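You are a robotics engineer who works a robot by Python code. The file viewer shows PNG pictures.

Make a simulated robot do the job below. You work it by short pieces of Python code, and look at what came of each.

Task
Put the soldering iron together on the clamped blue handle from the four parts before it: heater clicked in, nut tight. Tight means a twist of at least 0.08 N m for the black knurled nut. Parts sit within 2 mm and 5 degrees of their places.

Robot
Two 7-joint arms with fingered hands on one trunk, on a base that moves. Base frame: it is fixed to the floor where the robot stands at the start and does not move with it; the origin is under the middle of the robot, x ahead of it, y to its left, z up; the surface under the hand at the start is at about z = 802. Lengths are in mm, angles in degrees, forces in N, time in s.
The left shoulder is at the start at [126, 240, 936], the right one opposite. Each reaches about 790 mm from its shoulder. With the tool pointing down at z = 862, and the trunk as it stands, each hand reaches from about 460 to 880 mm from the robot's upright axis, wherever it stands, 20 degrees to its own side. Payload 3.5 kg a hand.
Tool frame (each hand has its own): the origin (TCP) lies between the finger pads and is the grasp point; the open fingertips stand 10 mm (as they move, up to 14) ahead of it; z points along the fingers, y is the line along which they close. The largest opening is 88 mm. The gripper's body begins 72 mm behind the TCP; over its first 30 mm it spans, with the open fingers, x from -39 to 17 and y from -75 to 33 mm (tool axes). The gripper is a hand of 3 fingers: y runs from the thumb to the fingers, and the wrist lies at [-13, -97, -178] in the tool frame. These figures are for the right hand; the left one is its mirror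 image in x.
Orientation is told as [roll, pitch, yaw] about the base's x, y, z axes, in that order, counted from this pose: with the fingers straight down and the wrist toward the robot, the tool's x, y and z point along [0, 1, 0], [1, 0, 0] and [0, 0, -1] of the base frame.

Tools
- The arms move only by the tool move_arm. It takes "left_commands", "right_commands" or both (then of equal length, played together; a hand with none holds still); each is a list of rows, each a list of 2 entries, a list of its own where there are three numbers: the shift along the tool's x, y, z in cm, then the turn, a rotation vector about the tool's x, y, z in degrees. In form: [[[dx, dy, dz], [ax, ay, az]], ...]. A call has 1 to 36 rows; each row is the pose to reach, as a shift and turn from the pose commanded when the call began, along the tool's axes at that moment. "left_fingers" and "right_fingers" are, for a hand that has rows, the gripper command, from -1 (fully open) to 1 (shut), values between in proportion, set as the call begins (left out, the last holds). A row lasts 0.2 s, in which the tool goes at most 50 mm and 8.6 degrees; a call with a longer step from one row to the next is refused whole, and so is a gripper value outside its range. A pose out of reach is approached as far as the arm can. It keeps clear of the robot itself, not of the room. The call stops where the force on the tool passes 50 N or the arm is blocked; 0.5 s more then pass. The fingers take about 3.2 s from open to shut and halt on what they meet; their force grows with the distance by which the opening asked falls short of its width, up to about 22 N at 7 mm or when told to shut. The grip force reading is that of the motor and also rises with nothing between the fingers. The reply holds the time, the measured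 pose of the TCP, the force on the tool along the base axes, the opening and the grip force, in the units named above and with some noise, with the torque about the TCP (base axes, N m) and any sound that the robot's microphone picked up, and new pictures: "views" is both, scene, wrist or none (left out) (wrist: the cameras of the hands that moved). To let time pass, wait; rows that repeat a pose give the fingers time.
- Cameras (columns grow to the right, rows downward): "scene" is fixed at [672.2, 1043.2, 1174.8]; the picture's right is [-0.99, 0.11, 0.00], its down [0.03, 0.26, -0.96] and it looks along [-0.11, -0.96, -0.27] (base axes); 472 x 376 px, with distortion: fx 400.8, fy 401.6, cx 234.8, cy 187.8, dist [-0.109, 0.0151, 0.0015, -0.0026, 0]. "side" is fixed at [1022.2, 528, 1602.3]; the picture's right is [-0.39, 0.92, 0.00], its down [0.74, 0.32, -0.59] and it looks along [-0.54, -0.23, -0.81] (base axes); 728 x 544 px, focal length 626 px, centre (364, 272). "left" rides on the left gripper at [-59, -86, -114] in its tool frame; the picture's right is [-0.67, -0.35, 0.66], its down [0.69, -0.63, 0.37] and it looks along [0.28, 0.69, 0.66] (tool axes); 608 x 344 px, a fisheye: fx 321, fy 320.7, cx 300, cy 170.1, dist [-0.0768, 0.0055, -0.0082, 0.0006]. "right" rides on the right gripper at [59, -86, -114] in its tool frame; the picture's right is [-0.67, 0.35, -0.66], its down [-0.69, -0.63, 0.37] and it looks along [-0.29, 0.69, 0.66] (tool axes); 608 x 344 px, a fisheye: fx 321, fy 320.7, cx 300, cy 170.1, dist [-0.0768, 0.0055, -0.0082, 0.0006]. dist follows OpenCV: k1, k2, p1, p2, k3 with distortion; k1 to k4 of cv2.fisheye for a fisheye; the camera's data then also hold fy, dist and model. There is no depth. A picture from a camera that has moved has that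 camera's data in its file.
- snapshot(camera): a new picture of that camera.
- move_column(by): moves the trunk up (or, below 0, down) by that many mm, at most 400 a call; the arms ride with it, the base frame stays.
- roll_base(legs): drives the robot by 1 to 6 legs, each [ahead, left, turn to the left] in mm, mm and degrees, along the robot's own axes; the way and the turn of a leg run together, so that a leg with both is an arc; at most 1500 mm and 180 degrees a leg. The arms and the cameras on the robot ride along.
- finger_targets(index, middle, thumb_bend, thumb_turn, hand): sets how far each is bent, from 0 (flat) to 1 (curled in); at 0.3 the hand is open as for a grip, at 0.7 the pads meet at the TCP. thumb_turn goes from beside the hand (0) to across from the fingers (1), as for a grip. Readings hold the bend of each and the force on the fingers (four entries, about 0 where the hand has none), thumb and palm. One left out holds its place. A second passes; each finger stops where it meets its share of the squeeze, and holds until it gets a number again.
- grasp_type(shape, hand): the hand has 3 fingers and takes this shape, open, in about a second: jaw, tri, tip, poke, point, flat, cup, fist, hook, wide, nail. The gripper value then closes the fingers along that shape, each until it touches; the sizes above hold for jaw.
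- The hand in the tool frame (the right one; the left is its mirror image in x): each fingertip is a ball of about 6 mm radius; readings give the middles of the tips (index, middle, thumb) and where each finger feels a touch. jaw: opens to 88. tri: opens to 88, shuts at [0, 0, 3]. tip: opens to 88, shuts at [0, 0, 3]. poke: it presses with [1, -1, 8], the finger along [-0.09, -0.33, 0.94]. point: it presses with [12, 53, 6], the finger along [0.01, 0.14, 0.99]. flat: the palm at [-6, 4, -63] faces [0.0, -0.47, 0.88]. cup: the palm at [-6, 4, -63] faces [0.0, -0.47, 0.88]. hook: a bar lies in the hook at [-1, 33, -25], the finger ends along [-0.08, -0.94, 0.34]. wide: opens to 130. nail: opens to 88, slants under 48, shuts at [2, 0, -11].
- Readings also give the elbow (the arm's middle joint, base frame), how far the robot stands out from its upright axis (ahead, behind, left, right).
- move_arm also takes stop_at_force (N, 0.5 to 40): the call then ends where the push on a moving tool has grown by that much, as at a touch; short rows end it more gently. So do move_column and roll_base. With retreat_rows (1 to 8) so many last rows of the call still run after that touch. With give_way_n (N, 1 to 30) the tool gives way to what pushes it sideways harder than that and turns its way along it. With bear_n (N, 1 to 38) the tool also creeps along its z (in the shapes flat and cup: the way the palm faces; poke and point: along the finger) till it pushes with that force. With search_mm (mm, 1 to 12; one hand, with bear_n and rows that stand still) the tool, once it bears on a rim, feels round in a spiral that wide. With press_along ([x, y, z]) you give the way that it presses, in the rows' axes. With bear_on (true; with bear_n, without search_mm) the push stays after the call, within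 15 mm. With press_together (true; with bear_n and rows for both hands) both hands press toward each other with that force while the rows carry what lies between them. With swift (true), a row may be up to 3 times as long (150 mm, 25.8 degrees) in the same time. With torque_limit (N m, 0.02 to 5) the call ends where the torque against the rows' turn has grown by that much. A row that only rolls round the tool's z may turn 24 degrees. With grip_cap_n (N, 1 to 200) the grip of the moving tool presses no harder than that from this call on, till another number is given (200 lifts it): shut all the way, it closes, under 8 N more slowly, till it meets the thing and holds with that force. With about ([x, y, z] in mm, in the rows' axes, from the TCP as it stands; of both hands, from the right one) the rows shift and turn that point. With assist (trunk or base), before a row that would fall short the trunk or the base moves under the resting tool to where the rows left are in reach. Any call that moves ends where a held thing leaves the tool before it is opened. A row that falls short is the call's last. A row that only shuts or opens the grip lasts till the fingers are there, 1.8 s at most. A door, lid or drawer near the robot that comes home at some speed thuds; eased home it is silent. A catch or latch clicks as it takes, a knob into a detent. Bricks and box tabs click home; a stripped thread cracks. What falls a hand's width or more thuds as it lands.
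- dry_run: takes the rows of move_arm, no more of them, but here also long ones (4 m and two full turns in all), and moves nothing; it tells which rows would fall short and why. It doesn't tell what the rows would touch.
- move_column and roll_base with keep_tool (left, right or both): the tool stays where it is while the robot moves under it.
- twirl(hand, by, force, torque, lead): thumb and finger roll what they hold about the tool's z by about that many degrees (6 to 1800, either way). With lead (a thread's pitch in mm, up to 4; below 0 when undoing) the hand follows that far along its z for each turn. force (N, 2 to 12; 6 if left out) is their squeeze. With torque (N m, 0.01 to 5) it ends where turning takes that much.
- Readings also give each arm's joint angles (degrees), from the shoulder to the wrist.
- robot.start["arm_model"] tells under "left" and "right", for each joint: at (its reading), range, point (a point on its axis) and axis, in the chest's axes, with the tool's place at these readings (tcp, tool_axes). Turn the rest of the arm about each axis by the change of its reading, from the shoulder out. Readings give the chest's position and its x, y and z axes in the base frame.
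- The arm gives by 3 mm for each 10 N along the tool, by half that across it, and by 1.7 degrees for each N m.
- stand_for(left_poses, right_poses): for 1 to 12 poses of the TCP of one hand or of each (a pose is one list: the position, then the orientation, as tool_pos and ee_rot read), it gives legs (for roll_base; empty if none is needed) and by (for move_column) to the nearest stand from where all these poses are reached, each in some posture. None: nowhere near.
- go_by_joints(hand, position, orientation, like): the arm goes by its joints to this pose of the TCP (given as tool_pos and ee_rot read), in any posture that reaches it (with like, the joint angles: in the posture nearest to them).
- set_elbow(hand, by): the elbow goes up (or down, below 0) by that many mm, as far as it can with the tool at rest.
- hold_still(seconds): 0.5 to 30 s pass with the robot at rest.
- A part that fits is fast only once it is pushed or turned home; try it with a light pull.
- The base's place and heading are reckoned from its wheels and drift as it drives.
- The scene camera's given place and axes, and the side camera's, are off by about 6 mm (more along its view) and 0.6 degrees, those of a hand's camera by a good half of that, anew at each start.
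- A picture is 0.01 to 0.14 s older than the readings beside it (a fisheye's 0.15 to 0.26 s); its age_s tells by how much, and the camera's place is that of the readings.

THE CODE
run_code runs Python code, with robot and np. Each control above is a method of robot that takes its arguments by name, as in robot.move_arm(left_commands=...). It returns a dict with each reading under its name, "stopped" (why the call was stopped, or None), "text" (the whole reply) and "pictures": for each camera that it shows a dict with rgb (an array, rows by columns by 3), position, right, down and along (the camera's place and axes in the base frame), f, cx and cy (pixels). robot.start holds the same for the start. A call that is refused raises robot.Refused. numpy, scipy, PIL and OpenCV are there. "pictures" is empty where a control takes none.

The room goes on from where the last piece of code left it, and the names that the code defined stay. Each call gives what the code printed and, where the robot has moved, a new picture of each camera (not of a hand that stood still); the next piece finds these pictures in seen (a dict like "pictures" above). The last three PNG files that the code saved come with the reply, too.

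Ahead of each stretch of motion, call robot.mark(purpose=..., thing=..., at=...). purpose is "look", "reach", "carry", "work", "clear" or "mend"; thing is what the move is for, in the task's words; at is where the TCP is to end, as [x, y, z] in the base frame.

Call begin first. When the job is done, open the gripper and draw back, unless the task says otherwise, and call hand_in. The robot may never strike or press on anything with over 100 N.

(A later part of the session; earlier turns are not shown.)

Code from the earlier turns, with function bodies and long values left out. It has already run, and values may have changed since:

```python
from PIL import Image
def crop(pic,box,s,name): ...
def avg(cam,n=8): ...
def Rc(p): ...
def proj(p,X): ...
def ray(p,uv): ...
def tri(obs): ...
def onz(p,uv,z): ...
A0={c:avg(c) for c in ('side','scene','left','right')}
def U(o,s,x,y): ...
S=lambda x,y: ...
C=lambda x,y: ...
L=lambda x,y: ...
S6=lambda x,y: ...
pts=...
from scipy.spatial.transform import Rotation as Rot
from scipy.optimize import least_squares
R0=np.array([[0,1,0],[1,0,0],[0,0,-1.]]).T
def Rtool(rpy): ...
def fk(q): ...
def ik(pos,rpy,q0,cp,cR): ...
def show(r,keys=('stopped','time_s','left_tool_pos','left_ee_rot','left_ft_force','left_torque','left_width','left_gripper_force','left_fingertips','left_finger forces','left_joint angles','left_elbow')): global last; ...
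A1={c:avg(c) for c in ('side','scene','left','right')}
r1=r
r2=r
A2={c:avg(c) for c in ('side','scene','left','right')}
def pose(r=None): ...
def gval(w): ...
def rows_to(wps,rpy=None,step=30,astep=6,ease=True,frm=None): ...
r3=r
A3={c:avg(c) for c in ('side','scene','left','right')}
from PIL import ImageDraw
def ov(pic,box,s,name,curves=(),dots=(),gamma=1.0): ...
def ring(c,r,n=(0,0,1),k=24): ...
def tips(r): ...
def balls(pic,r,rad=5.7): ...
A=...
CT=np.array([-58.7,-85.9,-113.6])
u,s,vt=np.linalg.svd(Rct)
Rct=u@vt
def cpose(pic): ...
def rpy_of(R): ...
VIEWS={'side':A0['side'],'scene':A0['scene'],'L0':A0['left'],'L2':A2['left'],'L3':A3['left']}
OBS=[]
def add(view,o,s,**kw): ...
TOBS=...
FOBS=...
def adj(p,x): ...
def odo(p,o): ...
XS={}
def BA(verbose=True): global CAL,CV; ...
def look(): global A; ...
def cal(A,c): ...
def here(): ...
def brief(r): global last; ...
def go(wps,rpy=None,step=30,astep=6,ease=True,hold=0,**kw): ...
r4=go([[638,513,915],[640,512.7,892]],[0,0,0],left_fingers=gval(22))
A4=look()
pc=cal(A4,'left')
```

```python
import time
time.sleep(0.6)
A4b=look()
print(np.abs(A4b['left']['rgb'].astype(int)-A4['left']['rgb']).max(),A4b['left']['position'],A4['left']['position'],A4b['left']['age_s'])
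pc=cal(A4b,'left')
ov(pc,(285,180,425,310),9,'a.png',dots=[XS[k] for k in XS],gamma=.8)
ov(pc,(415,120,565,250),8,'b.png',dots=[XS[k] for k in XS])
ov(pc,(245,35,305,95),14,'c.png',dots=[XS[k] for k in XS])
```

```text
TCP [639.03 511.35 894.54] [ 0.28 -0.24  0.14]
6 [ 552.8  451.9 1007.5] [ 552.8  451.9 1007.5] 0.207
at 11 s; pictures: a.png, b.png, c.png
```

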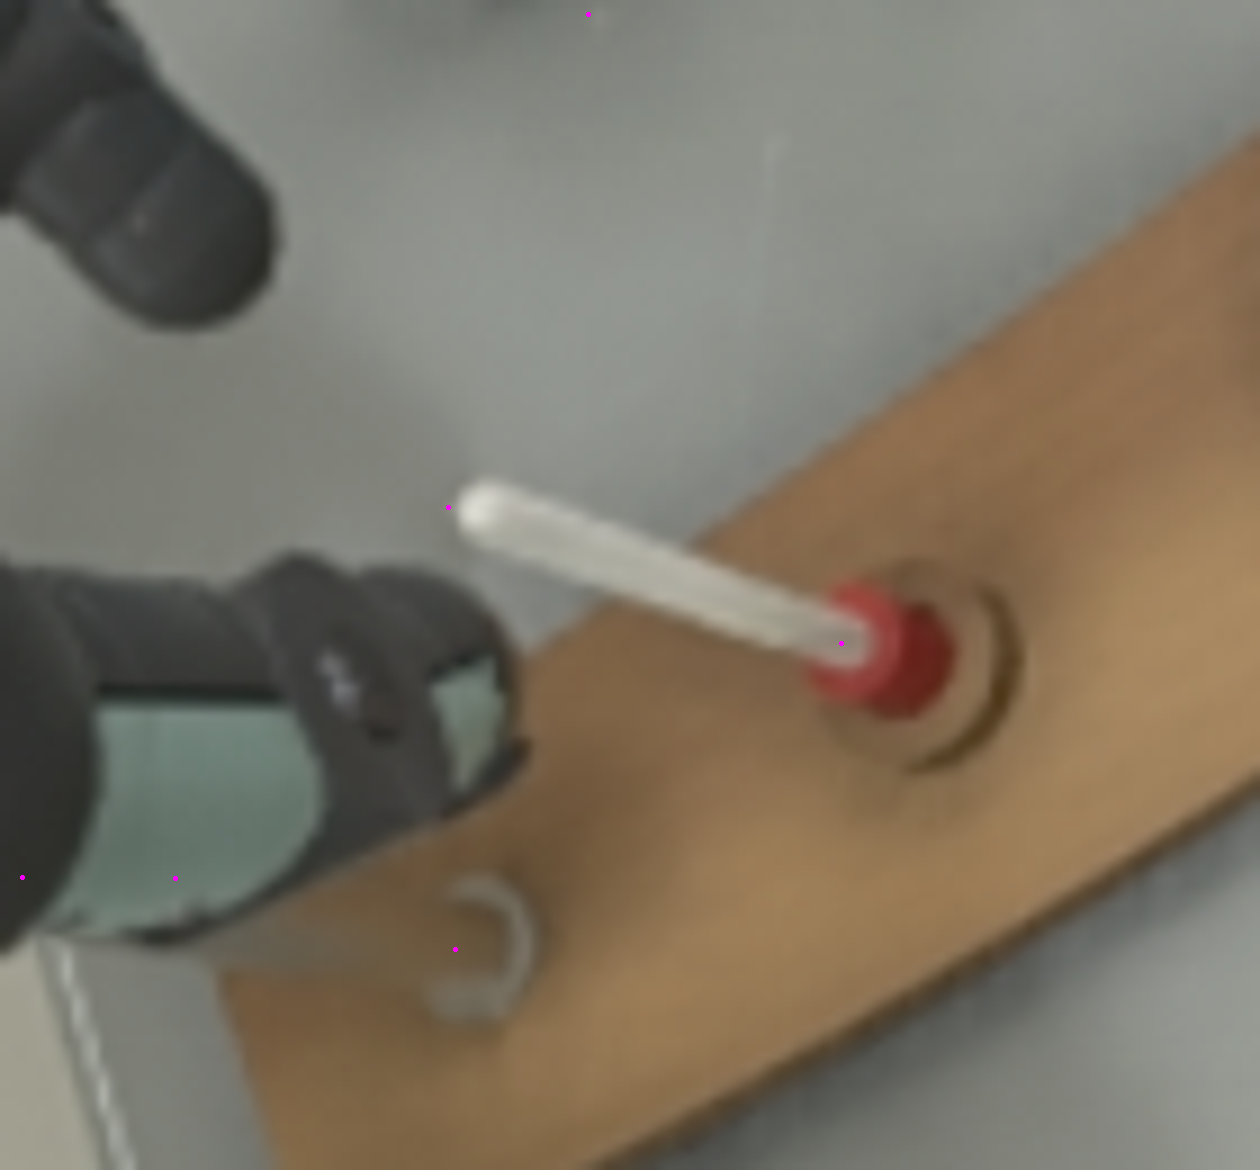

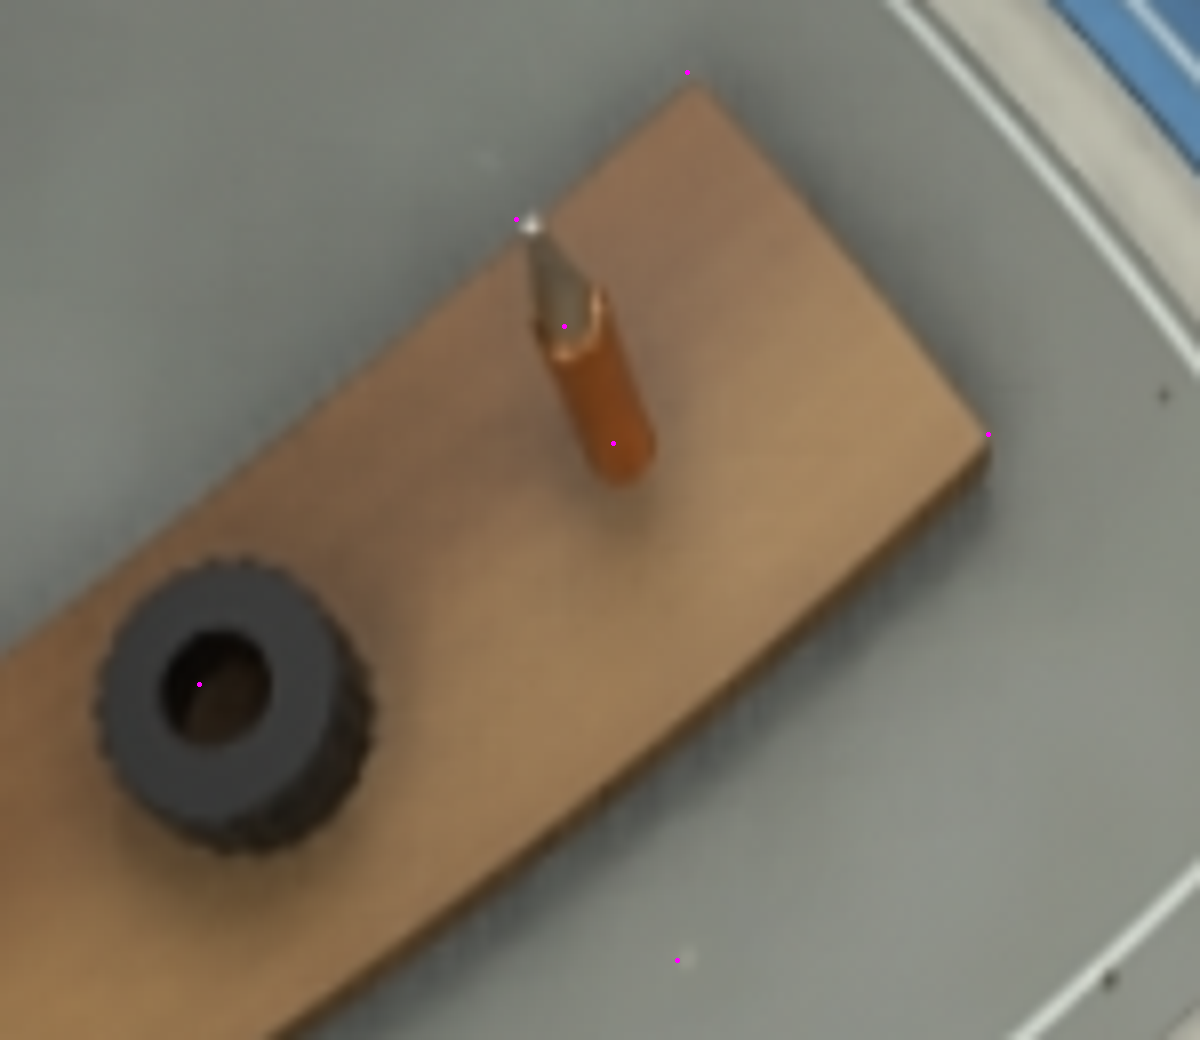

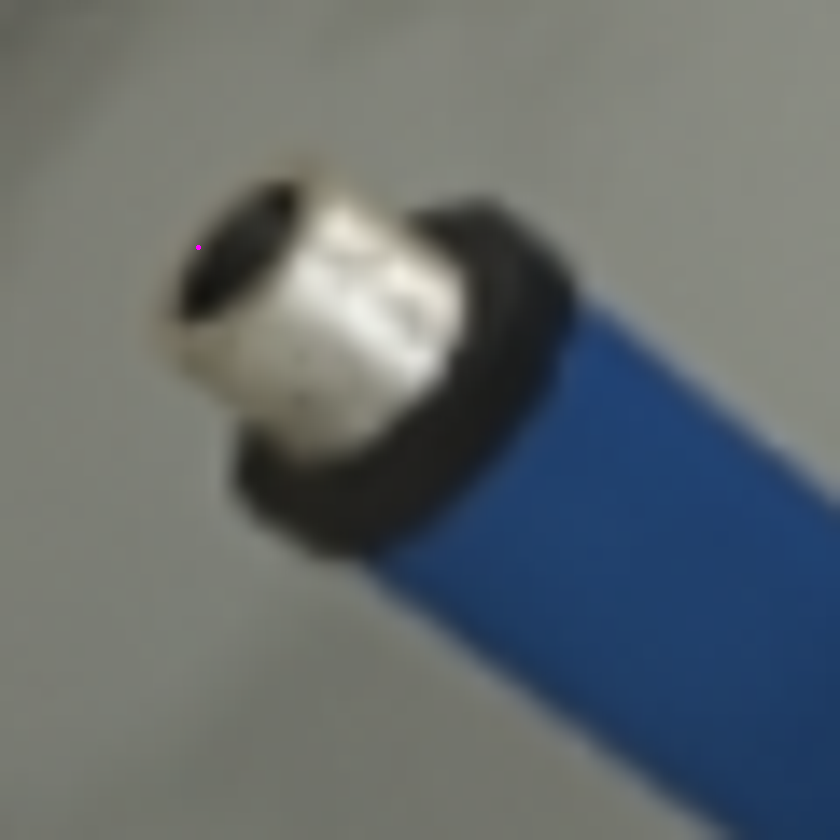

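```python
VIEWS['L4']=A4b['left']
add('L4',(285,180),9,heat_top=(489,514),heat_red=(846,643),sl_bot=(468,948),d4=(598,25,.5))
add('L4',(415,120),8,tip_top=(531,224),tip_sh=(568,320),tip_bot=(621,448),nut_top=(215,686),b1=(994,436),b2=(694,76),d3=(686,958))
add('L4',(245,35),14,mouth=(240,253))
add('L4',(290,120),4.5,d5=(692,779,.4))
TOBS.append(('L4',np.array([0.1,17.0,4.2]),U((285,180),9,183,232),1.5))
def BA(verbose=True):
    global CAL,CV
    names=sorted({o[0] for o in OBS}); Ls=[v for v in VIEWS if v[0]=='L']
    X0=[XS[n] if n in XS else tri([(VIEWS[o[1]],o[2]) for o in OBS if o[0]==n])[0] for n in names]
    sig=np.r_[[5,5,10,.5,.5,.5]*2,[2.5,2.5,4,.35,.35,.35],[4,4,.5],[.9,.9,.9,.1,.1,.1]*len(Ls)]
    n0=len(sig)
    def views(x):
        V={'side':adj(VIEWS['side'],x[:6]),'scene':adj(VIEWS['scene'],x[6:12])}; N={}
        for i,l in enumerate(Ls):
            N[l]=adj(VIEWS[l],x[21+6*i:27+6*i]); V[l]=adj(N[l],x[12:18])
        V['L0']=odo(V['L0'],x[18:21]); return V,N
    G={v:([names.index(o[0]) for o in OBS if o[1]==v],np.array([o[2] for o in OBS if o[1]==v]),np.array([o[3] for o in OBS if o[1]==v])) for v in VIEWS}
    def f(x):
        V,N=views(x); X=x[n0:].reshape(-1,3); res=[x[:n0]/sig]; CP={l:cpose(N[l]) for l in Ls}
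        for v,(idx,uv,sg) in G.items():
            if idx: res.append(((proj(V[v],X[idx])-uv)/sg[:,None]).ravel())
        for l,t,uv,sg in TOBS: res.append((proj(V[l],CP[l][0]+CP[l][1]@t)[0]-uv)/sg)
        for c,l,t,uv,sg in FOBS: res.append((proj(V[c],CP[l][0]+CP[l][1]@t)[0]-uv)/sg)
        D=dict(zip(names,X))
        for a,b in(('sl_top','sl_bot'),('tip_top','tip_bot'),('tip_sh','tip_bot')): res.append((D[a]-D[b])[:2]/.1)
        for grp in(['b1','b2','b3','b4'],[n for n in names if n[0]=='d']):
            z=np.array([D[n][2] for n in grp]); res.append((z-z.mean())/.1)
        res.append([(z.mean()-802)/1.5])
        return np.concatenate(res)
    s=least_squares(f,np.r_[np.zeros(n0),np.ravel(X0)],loss='soft_l1',f_scale=2,x_scale='jac')
    x=s.x; sd=np.sqrt(np.diag(np.linalg.inv(s.jac.T@s.jac)))
    CAL={'side':x[:6],'scene':x[6:12],'left':x[12:18]}; CV,N=views(x)
    XS.update(zip(names,x[n0:].reshape(-1,3)))
    if verbose:
        print('cost',s.cost,len(s.fun)-len(x)); print(CAL,'odo',x[18:21],'sd left',sd[12:18]); print(x[21:n0].reshape(-1,6))
        for n,e in zip(names,sd[n0:].reshape(-1,3)): print(n,XS[n],e,[(o[1],(proj(CV[o[1]],XS[n])[0]-o[2]).round(1).tolist()) for o in OBS if o[0]==n and np.abs(proj(CV[o[1]],XS[n])[0]-o[2]).max()>.5])
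    for l in Ls: print(l,'TCP seen',cpose(N[l])[0],'read',cpose(VIEWS[l])[0])
XS.pop('d2');XS.pop('d6')
BA()
def tcp_fk(r):
    p,R,_=fk(r['left_joint angles']); return np.array(r['chest axes']).T@p+r['chest position']
for rr in (robot.start,r1,r2,r3,r4): print(tcp_fk(rr),rr['left_tool_pos'])
crop(A4b['side'],(440,345,510,425),13,'a.png'); crop(A4b['scene'],(185,240,250,325),13,'b.png')
```

```text
cost 45.47171487361021 146
{'side': array([-1.48, -0.57, -5.98,  0.37, -0.23,  0.19]), 'scene': array([ 3.32, -0.59, 11.12,  0.27,  0.1 , -0.15]), 'left': array([-0.37,  0.73,  0.33, -0.19, -0.16, -0.  ])} odo [0.22 0.84 0.22] sd left [0.6  0.7  1.23 0.2  0.17 0.18]
[[-0.23 -0.09 -0.17 -0.03  0.05  0.02]
 [-0.2   0.75 -0.05  0.04  0.02  0.  ]
 [ 1.16 -0.29  0.44  0.    0.   -0.03]
 [-0.71 -0.31 -0.11 -0.02 -0.09  0.01]]
b1 [605.36 397.82 808.44] [1.12 1.09 1.08] [('L0', [-0.6, 0.1])]
b2 [648.98 393.09 808.44] [1.14 1.1  1.08] []
b3 [670.78 581.37 808.44] [1.08 1.   1.08] [('side', [0.6, 0.1]), ('L2', [0.1, -0.5])]
b4 [627.92 585.92 808.43] [1.04 0.97 1.08] [('side', [-0.7, 0.0])]
d1 [666.52 387.66 801.83] [1.16 1.11 1.06] []
d3 [595.99 445.41 801.87] [1.04 0.95 1.06] []
d4 [717.12 506.72 801.85] [1.08 0.92 1.06] [('L4', [0.5, -0.6])]
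d5 [594.49 495.48 801.85] [1.02 0.9  1.06] [('L4', [0.6, -0.5])]
heat_red [641.23 511.88 822.45] [1.02 0.88 1.25] [('L0', [-0.9, -0.5]), ('L4', [0.9, 0.0])]
heat_top [640.83 511.69 871.13] [0.91 0.79 0.87] [('L4', [-0.7, -0.3])]
mouth [762.91 475.01 916.56] [1.11 0.9  0.83] []
nut_top [635.77 461.38 822.89] [1.   0.88 1.05] []
sl_bot [646.64 557.74 810.68] [0.94 0.84 1.11] []
sl_top [646.63 557.74 861.97] [0.93 0.83 0.9 ] []
tip_bot [630.47 422.32 808.93] [1.04 0.96 1.18] [('L2', [-0.0, 0.5]), ('L3', [-0.3, -0.7])]
tip_sh [630.47 422.33 833.89] [1.04 0.96 1.14] [('side', [0.0, -0.5]), ('scene', [-0.1, 0.8]), ('L0', [-0.3, -0.6]), ('L2', [-0.3, -1.1]), ('L4', [0.7, 0.8])]
tip_top [630.49 422.3  851.17] [1.04 0.96 1.03] []
L0 TCP seen [ 387.56  429.54 1073.06] read [ 387.43  429.48 1072.66]
L2 TCP seen [ 585.98  541.85 1071.97] read [ 586.48  541.11 1072.06]
L3 TCP seen [622.62 520.98 965.67] read [622.54 521.8  966.6 ]
L4 TCP seen [639.33 511.38 895.04] read [639.03 511.35 894.54]
[ 382.95  429.09 1076.57] [388.0, 430.5, 1073.3]
[ 384.92  429.26 1074.33] [386.7, 429.4, 1071.6]
[ 582.11  540.55 1074.88] [585.9, 541.3, 1072.8]
[618.59 519.46 969.62] [622.7, 520.5, 966.9]
[636.5  510.76 897.49] [640.1, 512.0, 893.2]
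at 11 s; pictures: a.png, b.png
```

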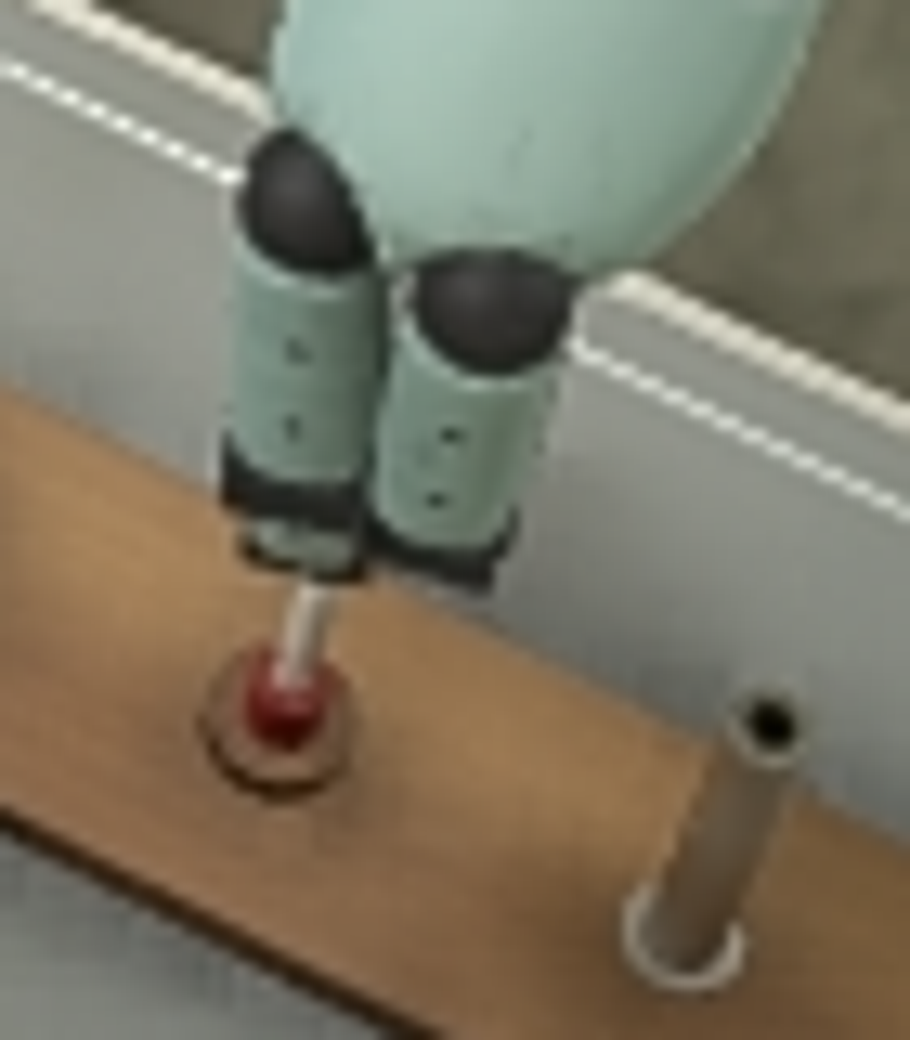

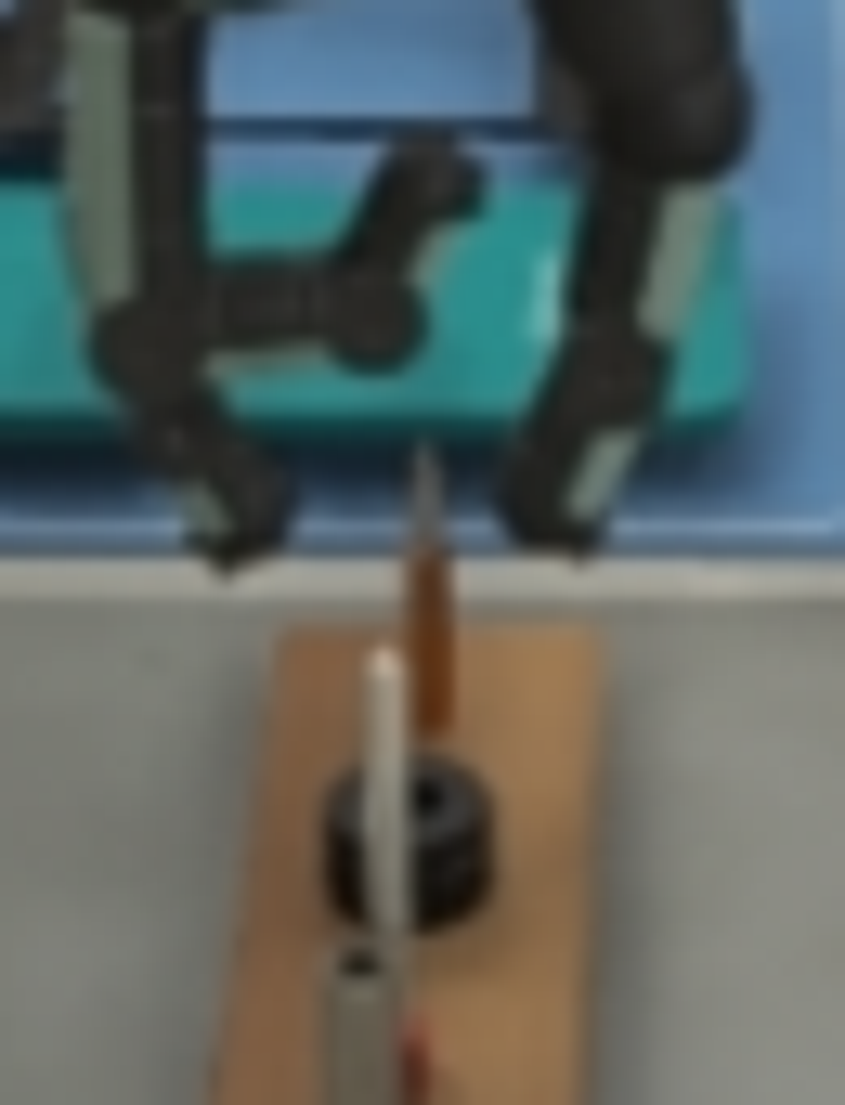

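```python
def rel(ds,drot=None,step=30,astep=6,ease=True,hold=0,**kw):
    p,R=here(); ds=np.atleast_2d(np.array(ds,float))
    rpy=None if drot is None else rpy_of(Rot.from_rotvec(drot,degrees=True).as_matrix()@R)
    rows=rows_to(list(p+ds),rpy,step,astep,ease,frm=(p,R)); rows+=[rows[-1]]*hold
    r=robot.move_arm(left_commands=rows,**kw); brief(r); return r
r5=rel([[1.8,0.2,-12],[1.8,0.2,-34.5]],drot=[-0.2,0.2,0],step=14); A5=look()
pc=cal(A5,'left')
ov(pc,(280,170,420,300),9,'a.png',curves=balls(pc,r5),dots=[XS[k] for k in XS],gamma=.8)
ov(pc,(400,100,560,250),8,'b.png',dots=[XS[k] for k in XS])
crop(A5['scene'],(185,255,250,340),13,'c.png')
```

```text
time_s: 11.7
left_tool_pos: [641.7, 511.7, 858.6]
left_ee_rot: [0.3, 0.3, 0.2]
left_ft_force: [0.4, -0.8, 0.2]
left_torque: [-0.01, -0.01, -0.03]
left_width: 19.7
left_gripper_force: 0.1
left_bend: [0.59, 0.93, 0.61, 1.0]
left_finger forces: [0.0, 0.0, 0.1, 0.1, 0.0, 0.1]
left_fingertips: [[0.1, 17.0, 4.2], [7.5, -2.6, -38.8], [0.5, -17.6, 3.2]]
left_joint angles: [6.8, 66.6, -14.1, 110.0, 61.9, -64.1, 50.0]
left joints allow a turn about the tool's z of: [260.0, -170.0]
TCP [643.11 511.34 859.36] [0.19 0.36 0.17]
at 12 s; pictures: scene, left, side, a.png, b.png, c.png
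```

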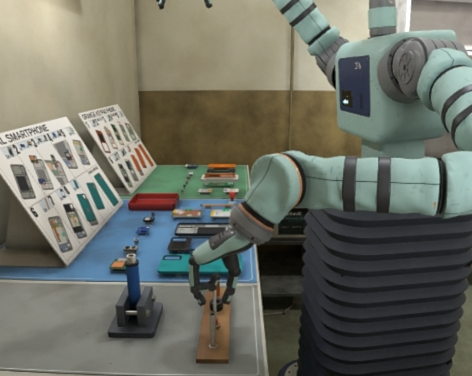

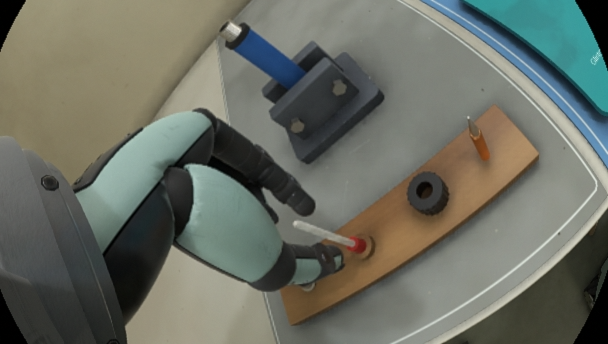

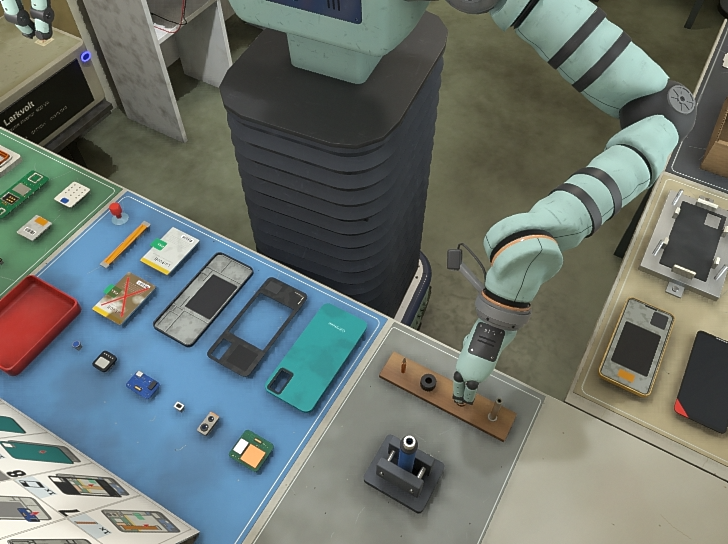

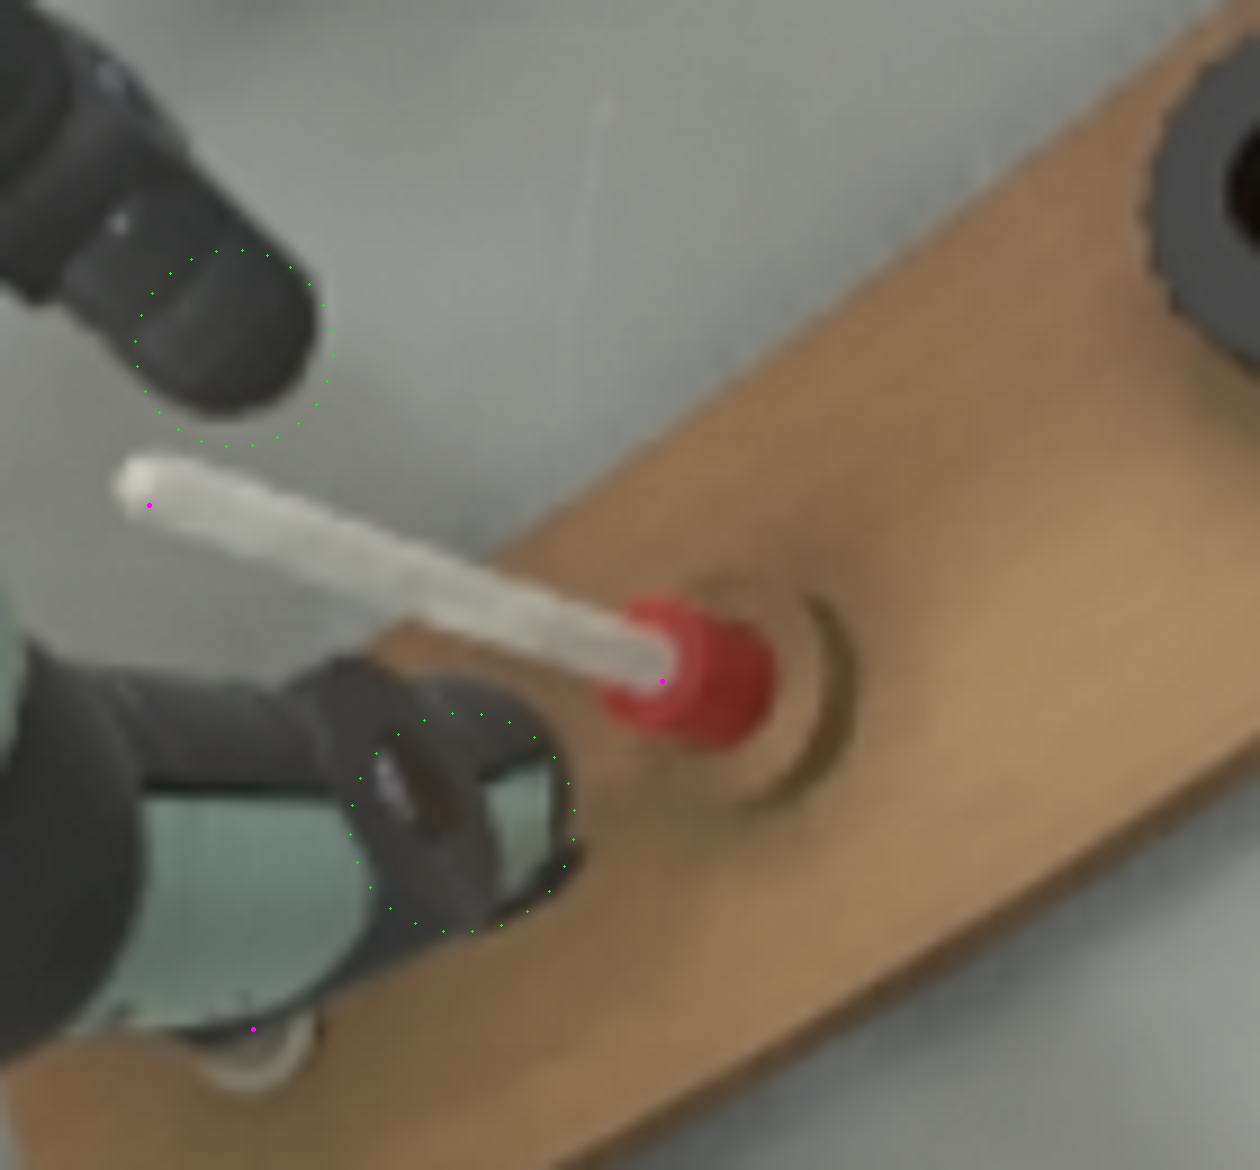

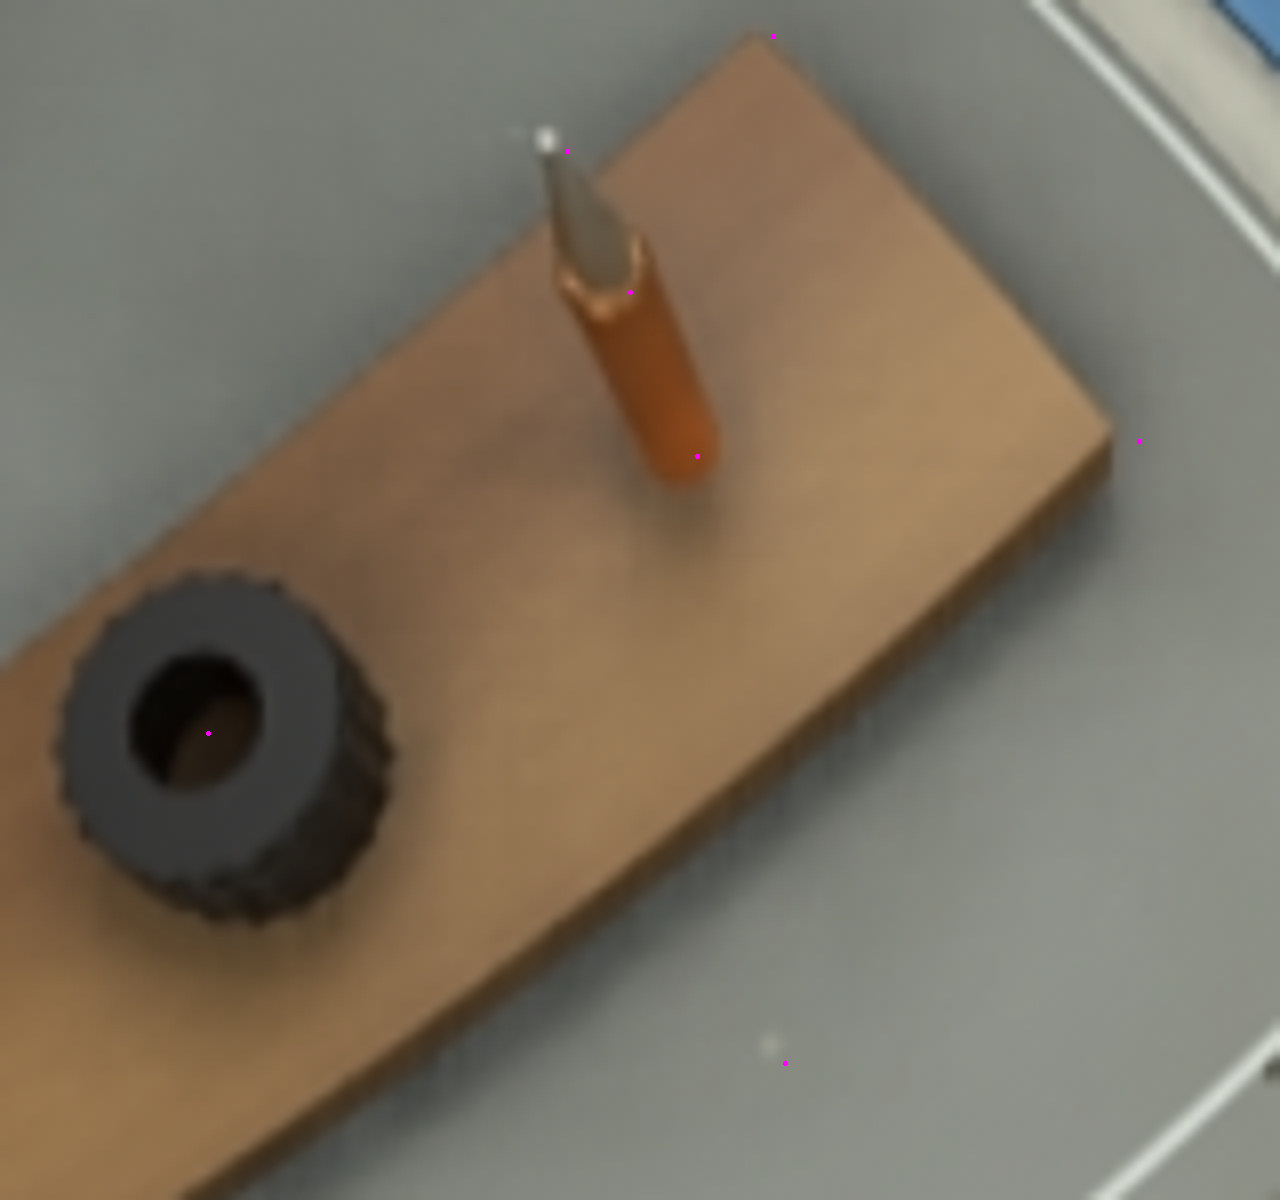

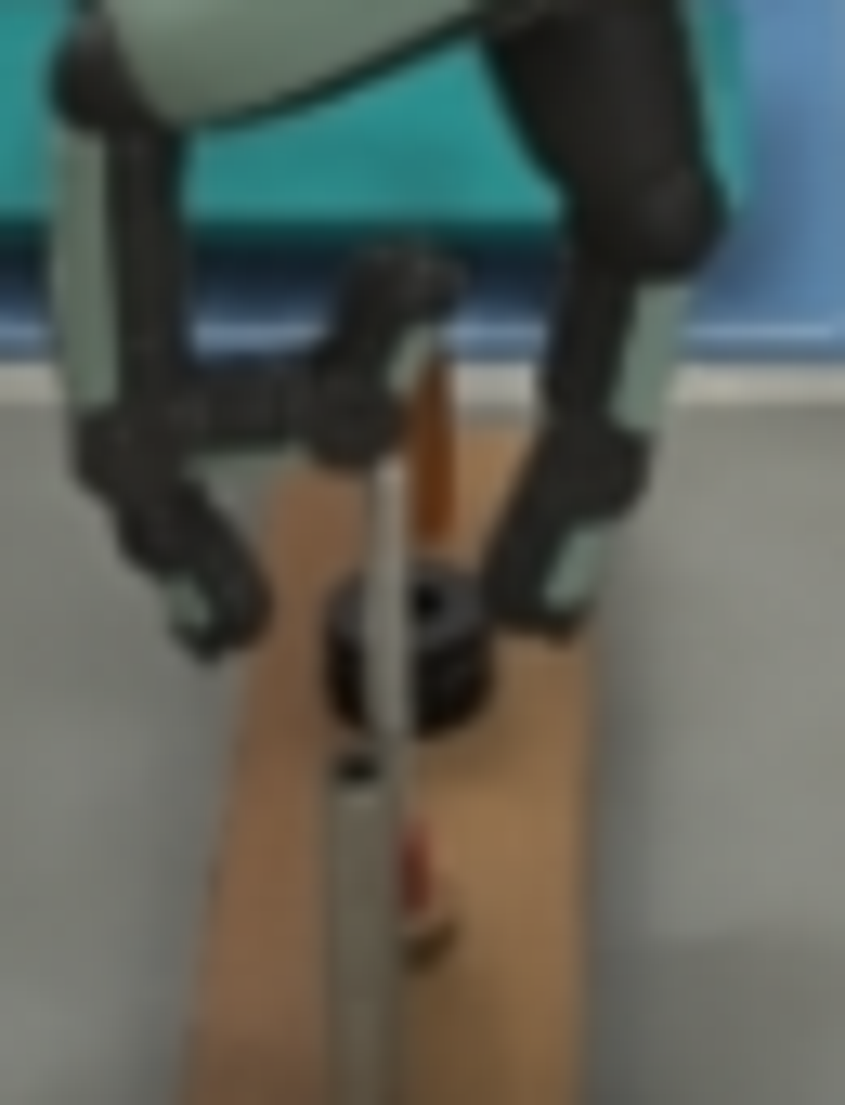

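```python
VIEWS['L5']=A5['left']
add('L5',(280,170),9,heat_top=(154,492),heat_red=(643,663))
add('L5',(400,100),8,tip_top=(546,140),tip_sh=(603,271),tip_bot=(683,447),nut_top=(196,722),b1=(1116,427),b2=(756,28),d3=(770,1045))
BA()
for rr in (r2,r3,r4,r5): print(tcp_fk(rr),rr['left_tool_pos'],rr['chest position'])
ov(CV['L5'],(205,5,265,65),14,'a.png',dots=[XS[k] for k in XS],curves=[ring(XS['mouth'],4.6),ring(XS['mouth'],8)])
```

```text
cost 55.347970216246665 164
{'side': array([-1.88, -0.45, -7.97,  0.37, -0.23,  0.2 ]), 'scene': array([ 3.41, -0.29,  9.54,  0.24,  0.13, -0.19]), 'left': array([-0.15,  0.78, -0.25, -0.21, -0.09, -0.02])} odo [0.32 0.33 0.27] sd left [0.58 0.69 1.18 0.19 0.16 0.18]
[[-0.15 -0.07 -0.12 -0.03  0.04  0.03]
 [-0.3   0.64 -0.03  0.04  0.04  0.03]
 [ 1.07 -0.43  0.78  0.    0.02  0.01]
 [-0.69 -0.49  0.47 -0.01 -0.06  0.06]
 [ 0.01  0.37 -1.23 -0.01 -0.05 -0.15]]
b1 [605.88 397.71 808.08] [1.04 0.95 0.99] [('L0', [-0.7, 0.1])]
b2 [649.52 392.88 808.08] [1.07 0.95 0.99] []
b3 [671.32 581.67 808.08] [1.02 0.91 0.99] [('side', [0.6, 0.2]), ('L2', [0.1, -0.5])]
b4 [628.34 586.21 808.07] [0.97 0.88 0.99] [('side', [-0.7, 0.0])]
d1 [667.09 387.48 801.52] [1.09 0.97 0.98] []
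d3 [596.4  445.31 801.56] [0.96 0.83 0.98] []
d4 [717.8  506.83 801.54] [1.   0.8  0.98] [('L4', [0.5, -0.7])]
d5 [594.86 495.5  801.53] [0.95 0.8  0.98] [('L4', [0.5, -0.5])]
heat_red [641.7  512.05 822.81] [0.95 0.77 1.13] [('L0', [-1.2, -0.6]), ('L3', [-0.7, 0.1]), ('L5', [0.7, 0.2])]
heat_top [641.21 511.74 870.58] [0.85 0.69 0.8 ] [('L0', [0.6, 0.4]), ('L3', [0.7, 0.1])]
mouth [763.67 475.03 916.51] [1.05 0.81 0.79] []
nut_top [636.22 461.36 822.48] [0.93 0.76 0.96] []
sl_bot [647.1  557.96 810.31] [0.88 0.74 1.03] []
sl_top [647.08 557.96 861.66] [0.87 0.74 0.84] []
tip_bot [630.95 422.17 808.38] [0.98 0.83 1.08] [('L2', [0.0, 0.6]), ('L3', [-0.2, -0.7])]
tip_sh [630.97 422.19 834.29] [0.98 0.83 1.02] [('side', [0.0, -0.8]), ('L0', [-0.6, -0.8]), ('L2', [-0.4, -1.4]), ('L3', [-0.6, -0.8]), ('L5', [0.6, 0.7])]
tip_top [630.96 422.15 850.9 ] [0.98 0.83 0.94] []
L0 TCP seen [ 387.55  429.5  1072.94] read [ 387.43  429.48 1072.66]
L2 TCP seen [ 586.12  541.87 1072.08] read [ 586.48  541.11 1072.06]
L3 TCP seen [623.   521.04 965.57] read [622.54 521.8  966.6 ]
L4 TCP seen [639.87 511.46 894.76] read [639.03 511.35 894.54]
L5 TCP seen [642.   511.19 860.01] read [643.11 511.34 859.36]
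[ 582.11  540.55 1074.88] [585.9, 541.3, 1072.8] [198.9, 113.5, 1194.1]
[618.59 519.46 969.62] [622.7, 520.5, 966.9] [196.6, 112.0, 1196.1]
[636.5  510.76 897.49] [640.1, 512.0, 893.2] [196.6, 111.9, 1196.1]
[639.58 510.54 861.7 ] [641.7, 511.7, 858.6] [196.7, 111.9, 1196.0]
at 12 s; pictures: a.png
```

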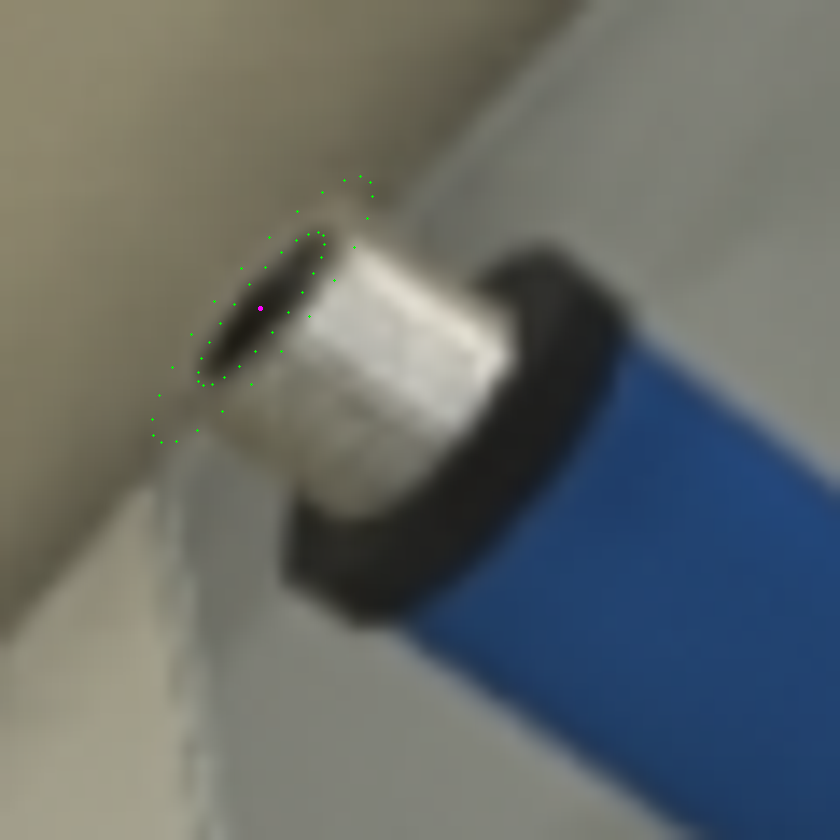

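```python
Z=[[0,0,0],[0,0,0]]
r6=robot.move_arm(left_commands=[Z]*2,left_fingers=1,grip_cap_n=14); brief(r6); A6=look()
ov(A6['left'],(280,170,420,300),9,'a.png',gamma=.8)
crop(A6['scene'],(185,255,250,340),13,'c.png')
```

```text
time_s: 13.6
left_tool_pos: [643.0, 510.8, 858.1]
left_ee_rot: [0.3, 0.3, 0.2]
left_ft_force: [0.3, 0.6, 0.3]
left_mean force: [-0.07, 0.06, 0.22]
left_torque: [-0.01, -0.01, -0.02]
left_width: 0.0
left_gripper_force: 3.3
left_bend: [0.73, 0.98, 0.73, 1.0]
left_finger forces: [0.1, 0.0, 0.1, 0.0, 0.1, 0.0]
left_fingertips: [[-2.6, -3.8, 1.5], [7.3, -1.9, -46.6], [5.6, -0.1, 1.0]]
left_joint angles: [6.8, 66.5, -14.2, 110.0, 61.7, -64.1, 50.0]
left joints allow a turn about the tool's z of: [260.0, -170.0]
TCP [642.45 511.44 857.47] [0.2  0.29 0.17]
at 14 s; pictures: scene, left, side, a.png, c.png
```

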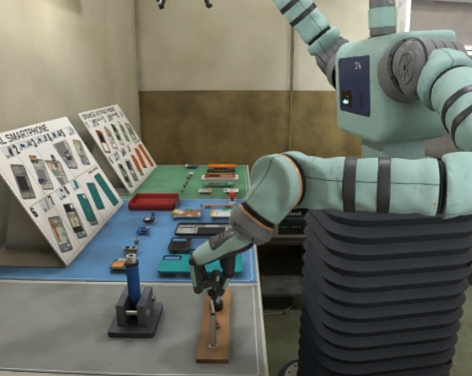

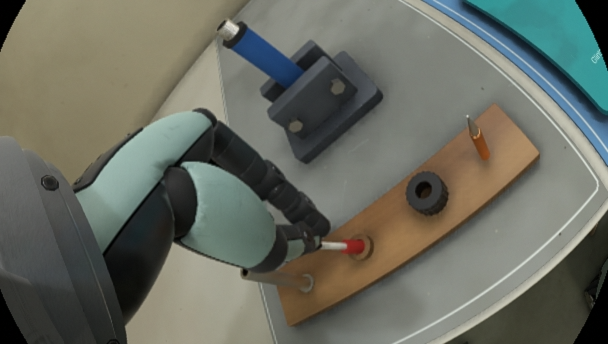

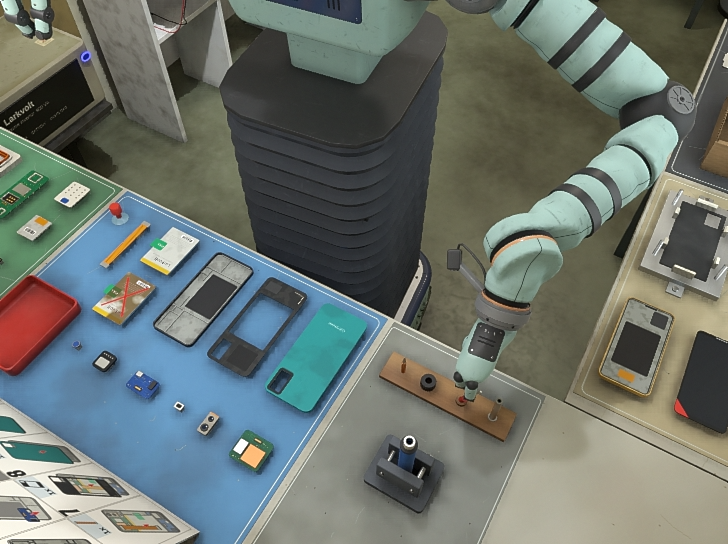

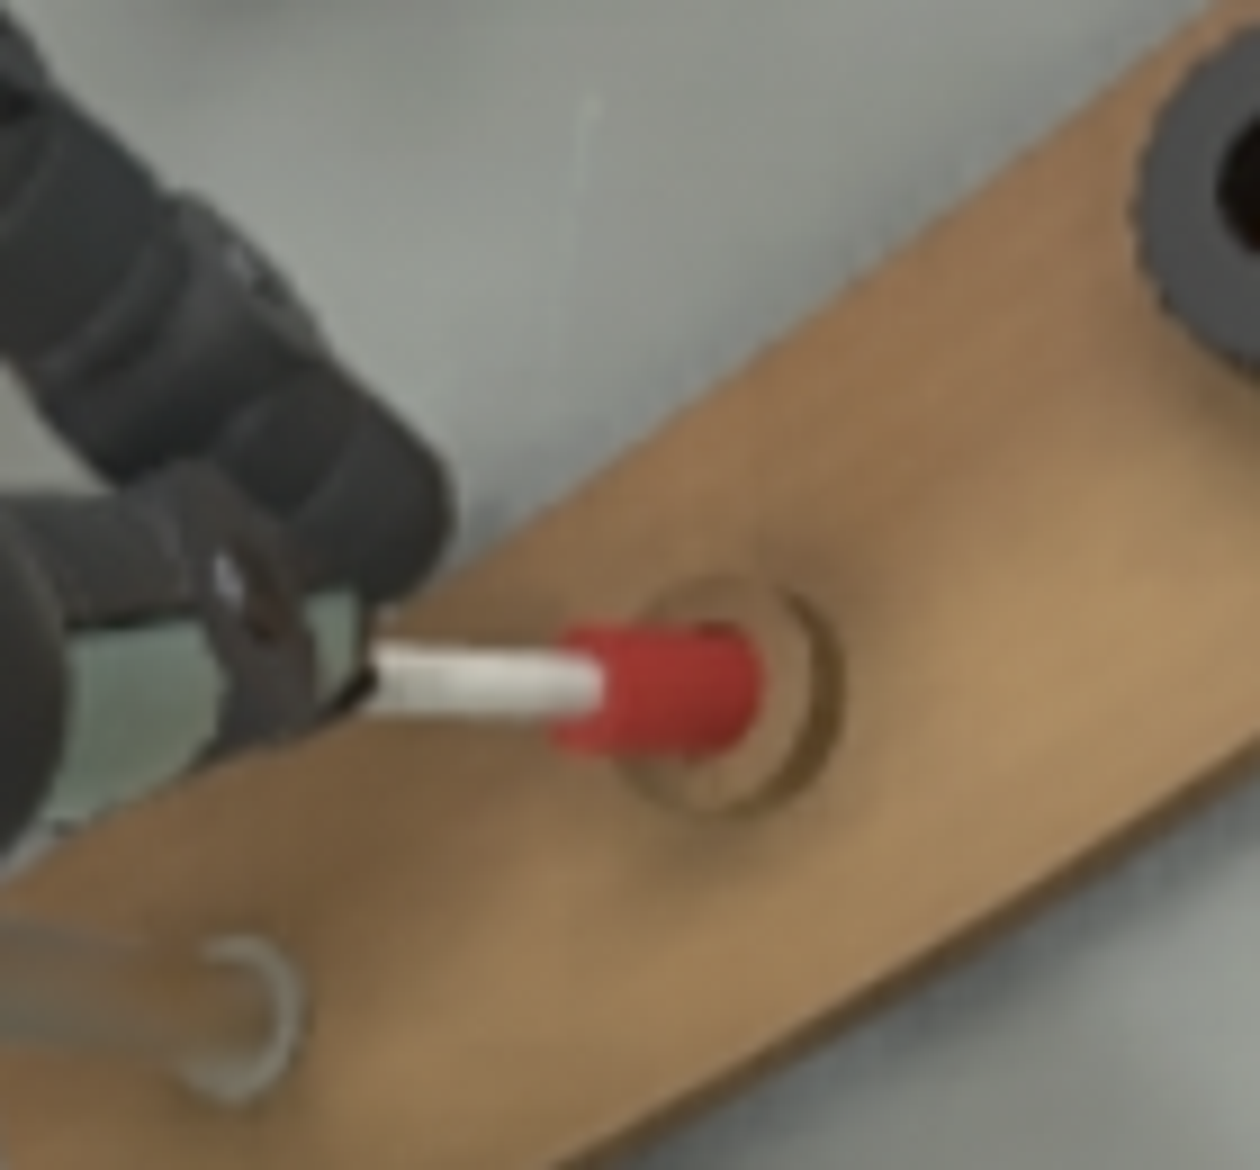

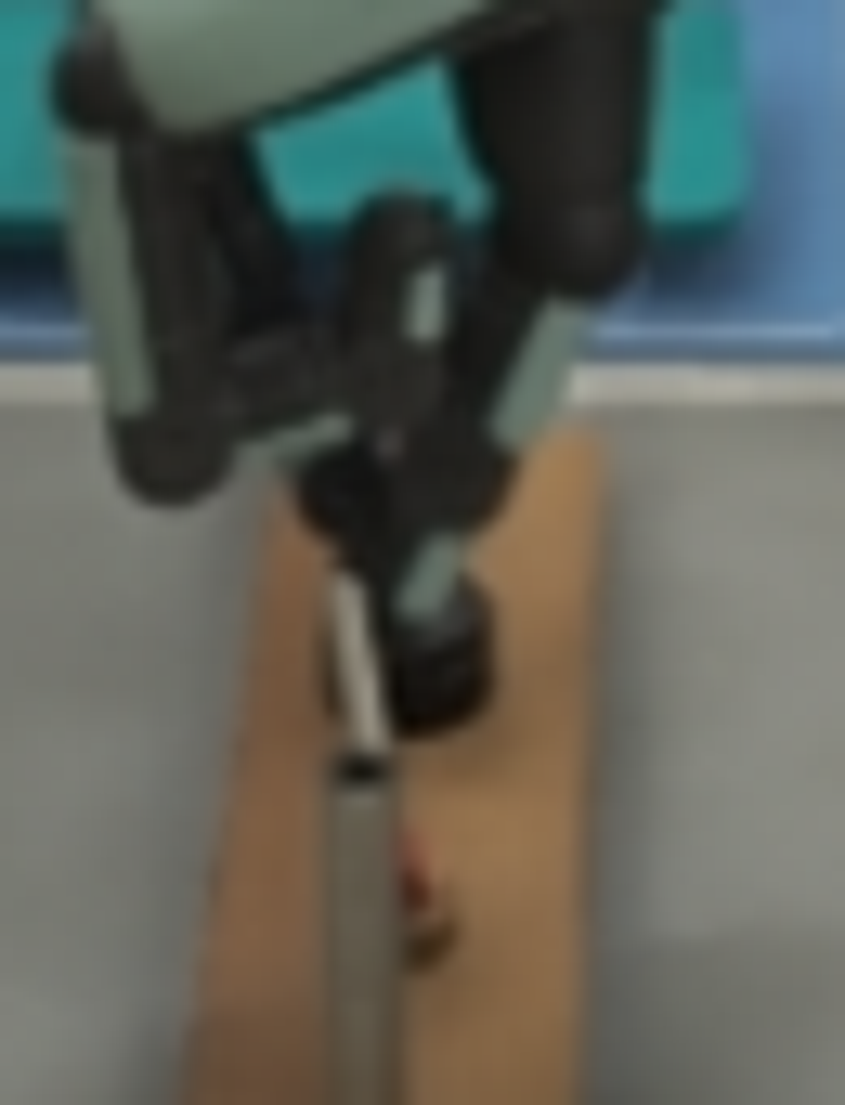

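```python
A6=look()
ov(A6['side'],(440,365,510,425),16,'a.png',gamma=.7)
ov(A6['scene'],(195,280,230,335),20,'b.png',gamma=.6)
ov(A6['left'],(200,100,560,330),3.5,'c.png',gamma=.7)
print(r6['text'])
```

```text
TCP [642.45 511.44 857.47] [0.2  0.29 0.17]
time_s: 13.6
left_tool_pos: [643.0, 510.8, 858.1]
left_ee_rot: [0.3, 0.3, 0.2]
left_ft_force: [0.3, 0.6, 0.3]
left_mean force: [-0.07, 0.06, 0.22]
left_torque: [-0.01, -0.01, -0.02]
left_width: 0.0
left_gripper_force: 3.3
left_shape: tip
left_bend: [0.73, 0.98, 0.73, 1.0]
left_finger forces: [0.1, 0.0, 0.1, 0.0, 0.1, 0.0]
left_fingertips: [[-2.6, -3.8, 1.5], [7.3, -1.9, -46.6], [5.6, -0.1, 1.0]]
left_joint angles: [6.8, 66.5, -14.2, 110.0, 61.7, -64.1, 50.0]
left_elbow: [276.1, 619.8, 1066.8]
right_tool_pos: [677.4, 127.8, 1324.9]
right_ee_rot: [0.1, 0.0, -0.2]
right_ft_force: [0.2, -0.8, 0.7]
right_mean force: [0.04, -0.02, 0.12]
right_torque: [0.01, 0.0, -0.01]
right_width: 87.9
right_gripper_force: 0.0
right_shape: jaw
right_bend: [0.3, 0.3, 0.3, 0.97]
right_finger forces: [0.1, 0.0, 0.0, 0.0, 0.0, 0.0]
right_fingertips: [[5.4, 49.3, 2.2], [-8.1, 49.6, 3.7], [0.5, -49.8, 1.3]]
right_joint angles: [143.5, 40.2, -95.1, 79.7, -102.7, 95.7, -141.3]
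right_elbow: [443.9, -135.1, 1455.5]
left joints allow a turn about the tool's z of: [260.0, -170.0]
trunk travel left (down, up): [-270.0, 185.0]
robot x, y, heading: [196.1, 111.6, -0.1]
stands out: [544.0, 261.0, 588.0, 315.0]
chest position: [196.6, 111.9, 1196.0]
chest axes: [[0.9957, -0.0001, -0.0924], [0.0, 1.0, -0.0015], [0.0924, 0.0015, 0.9957]]
at 14 s; pictures: a.png, b.png, c.png
```

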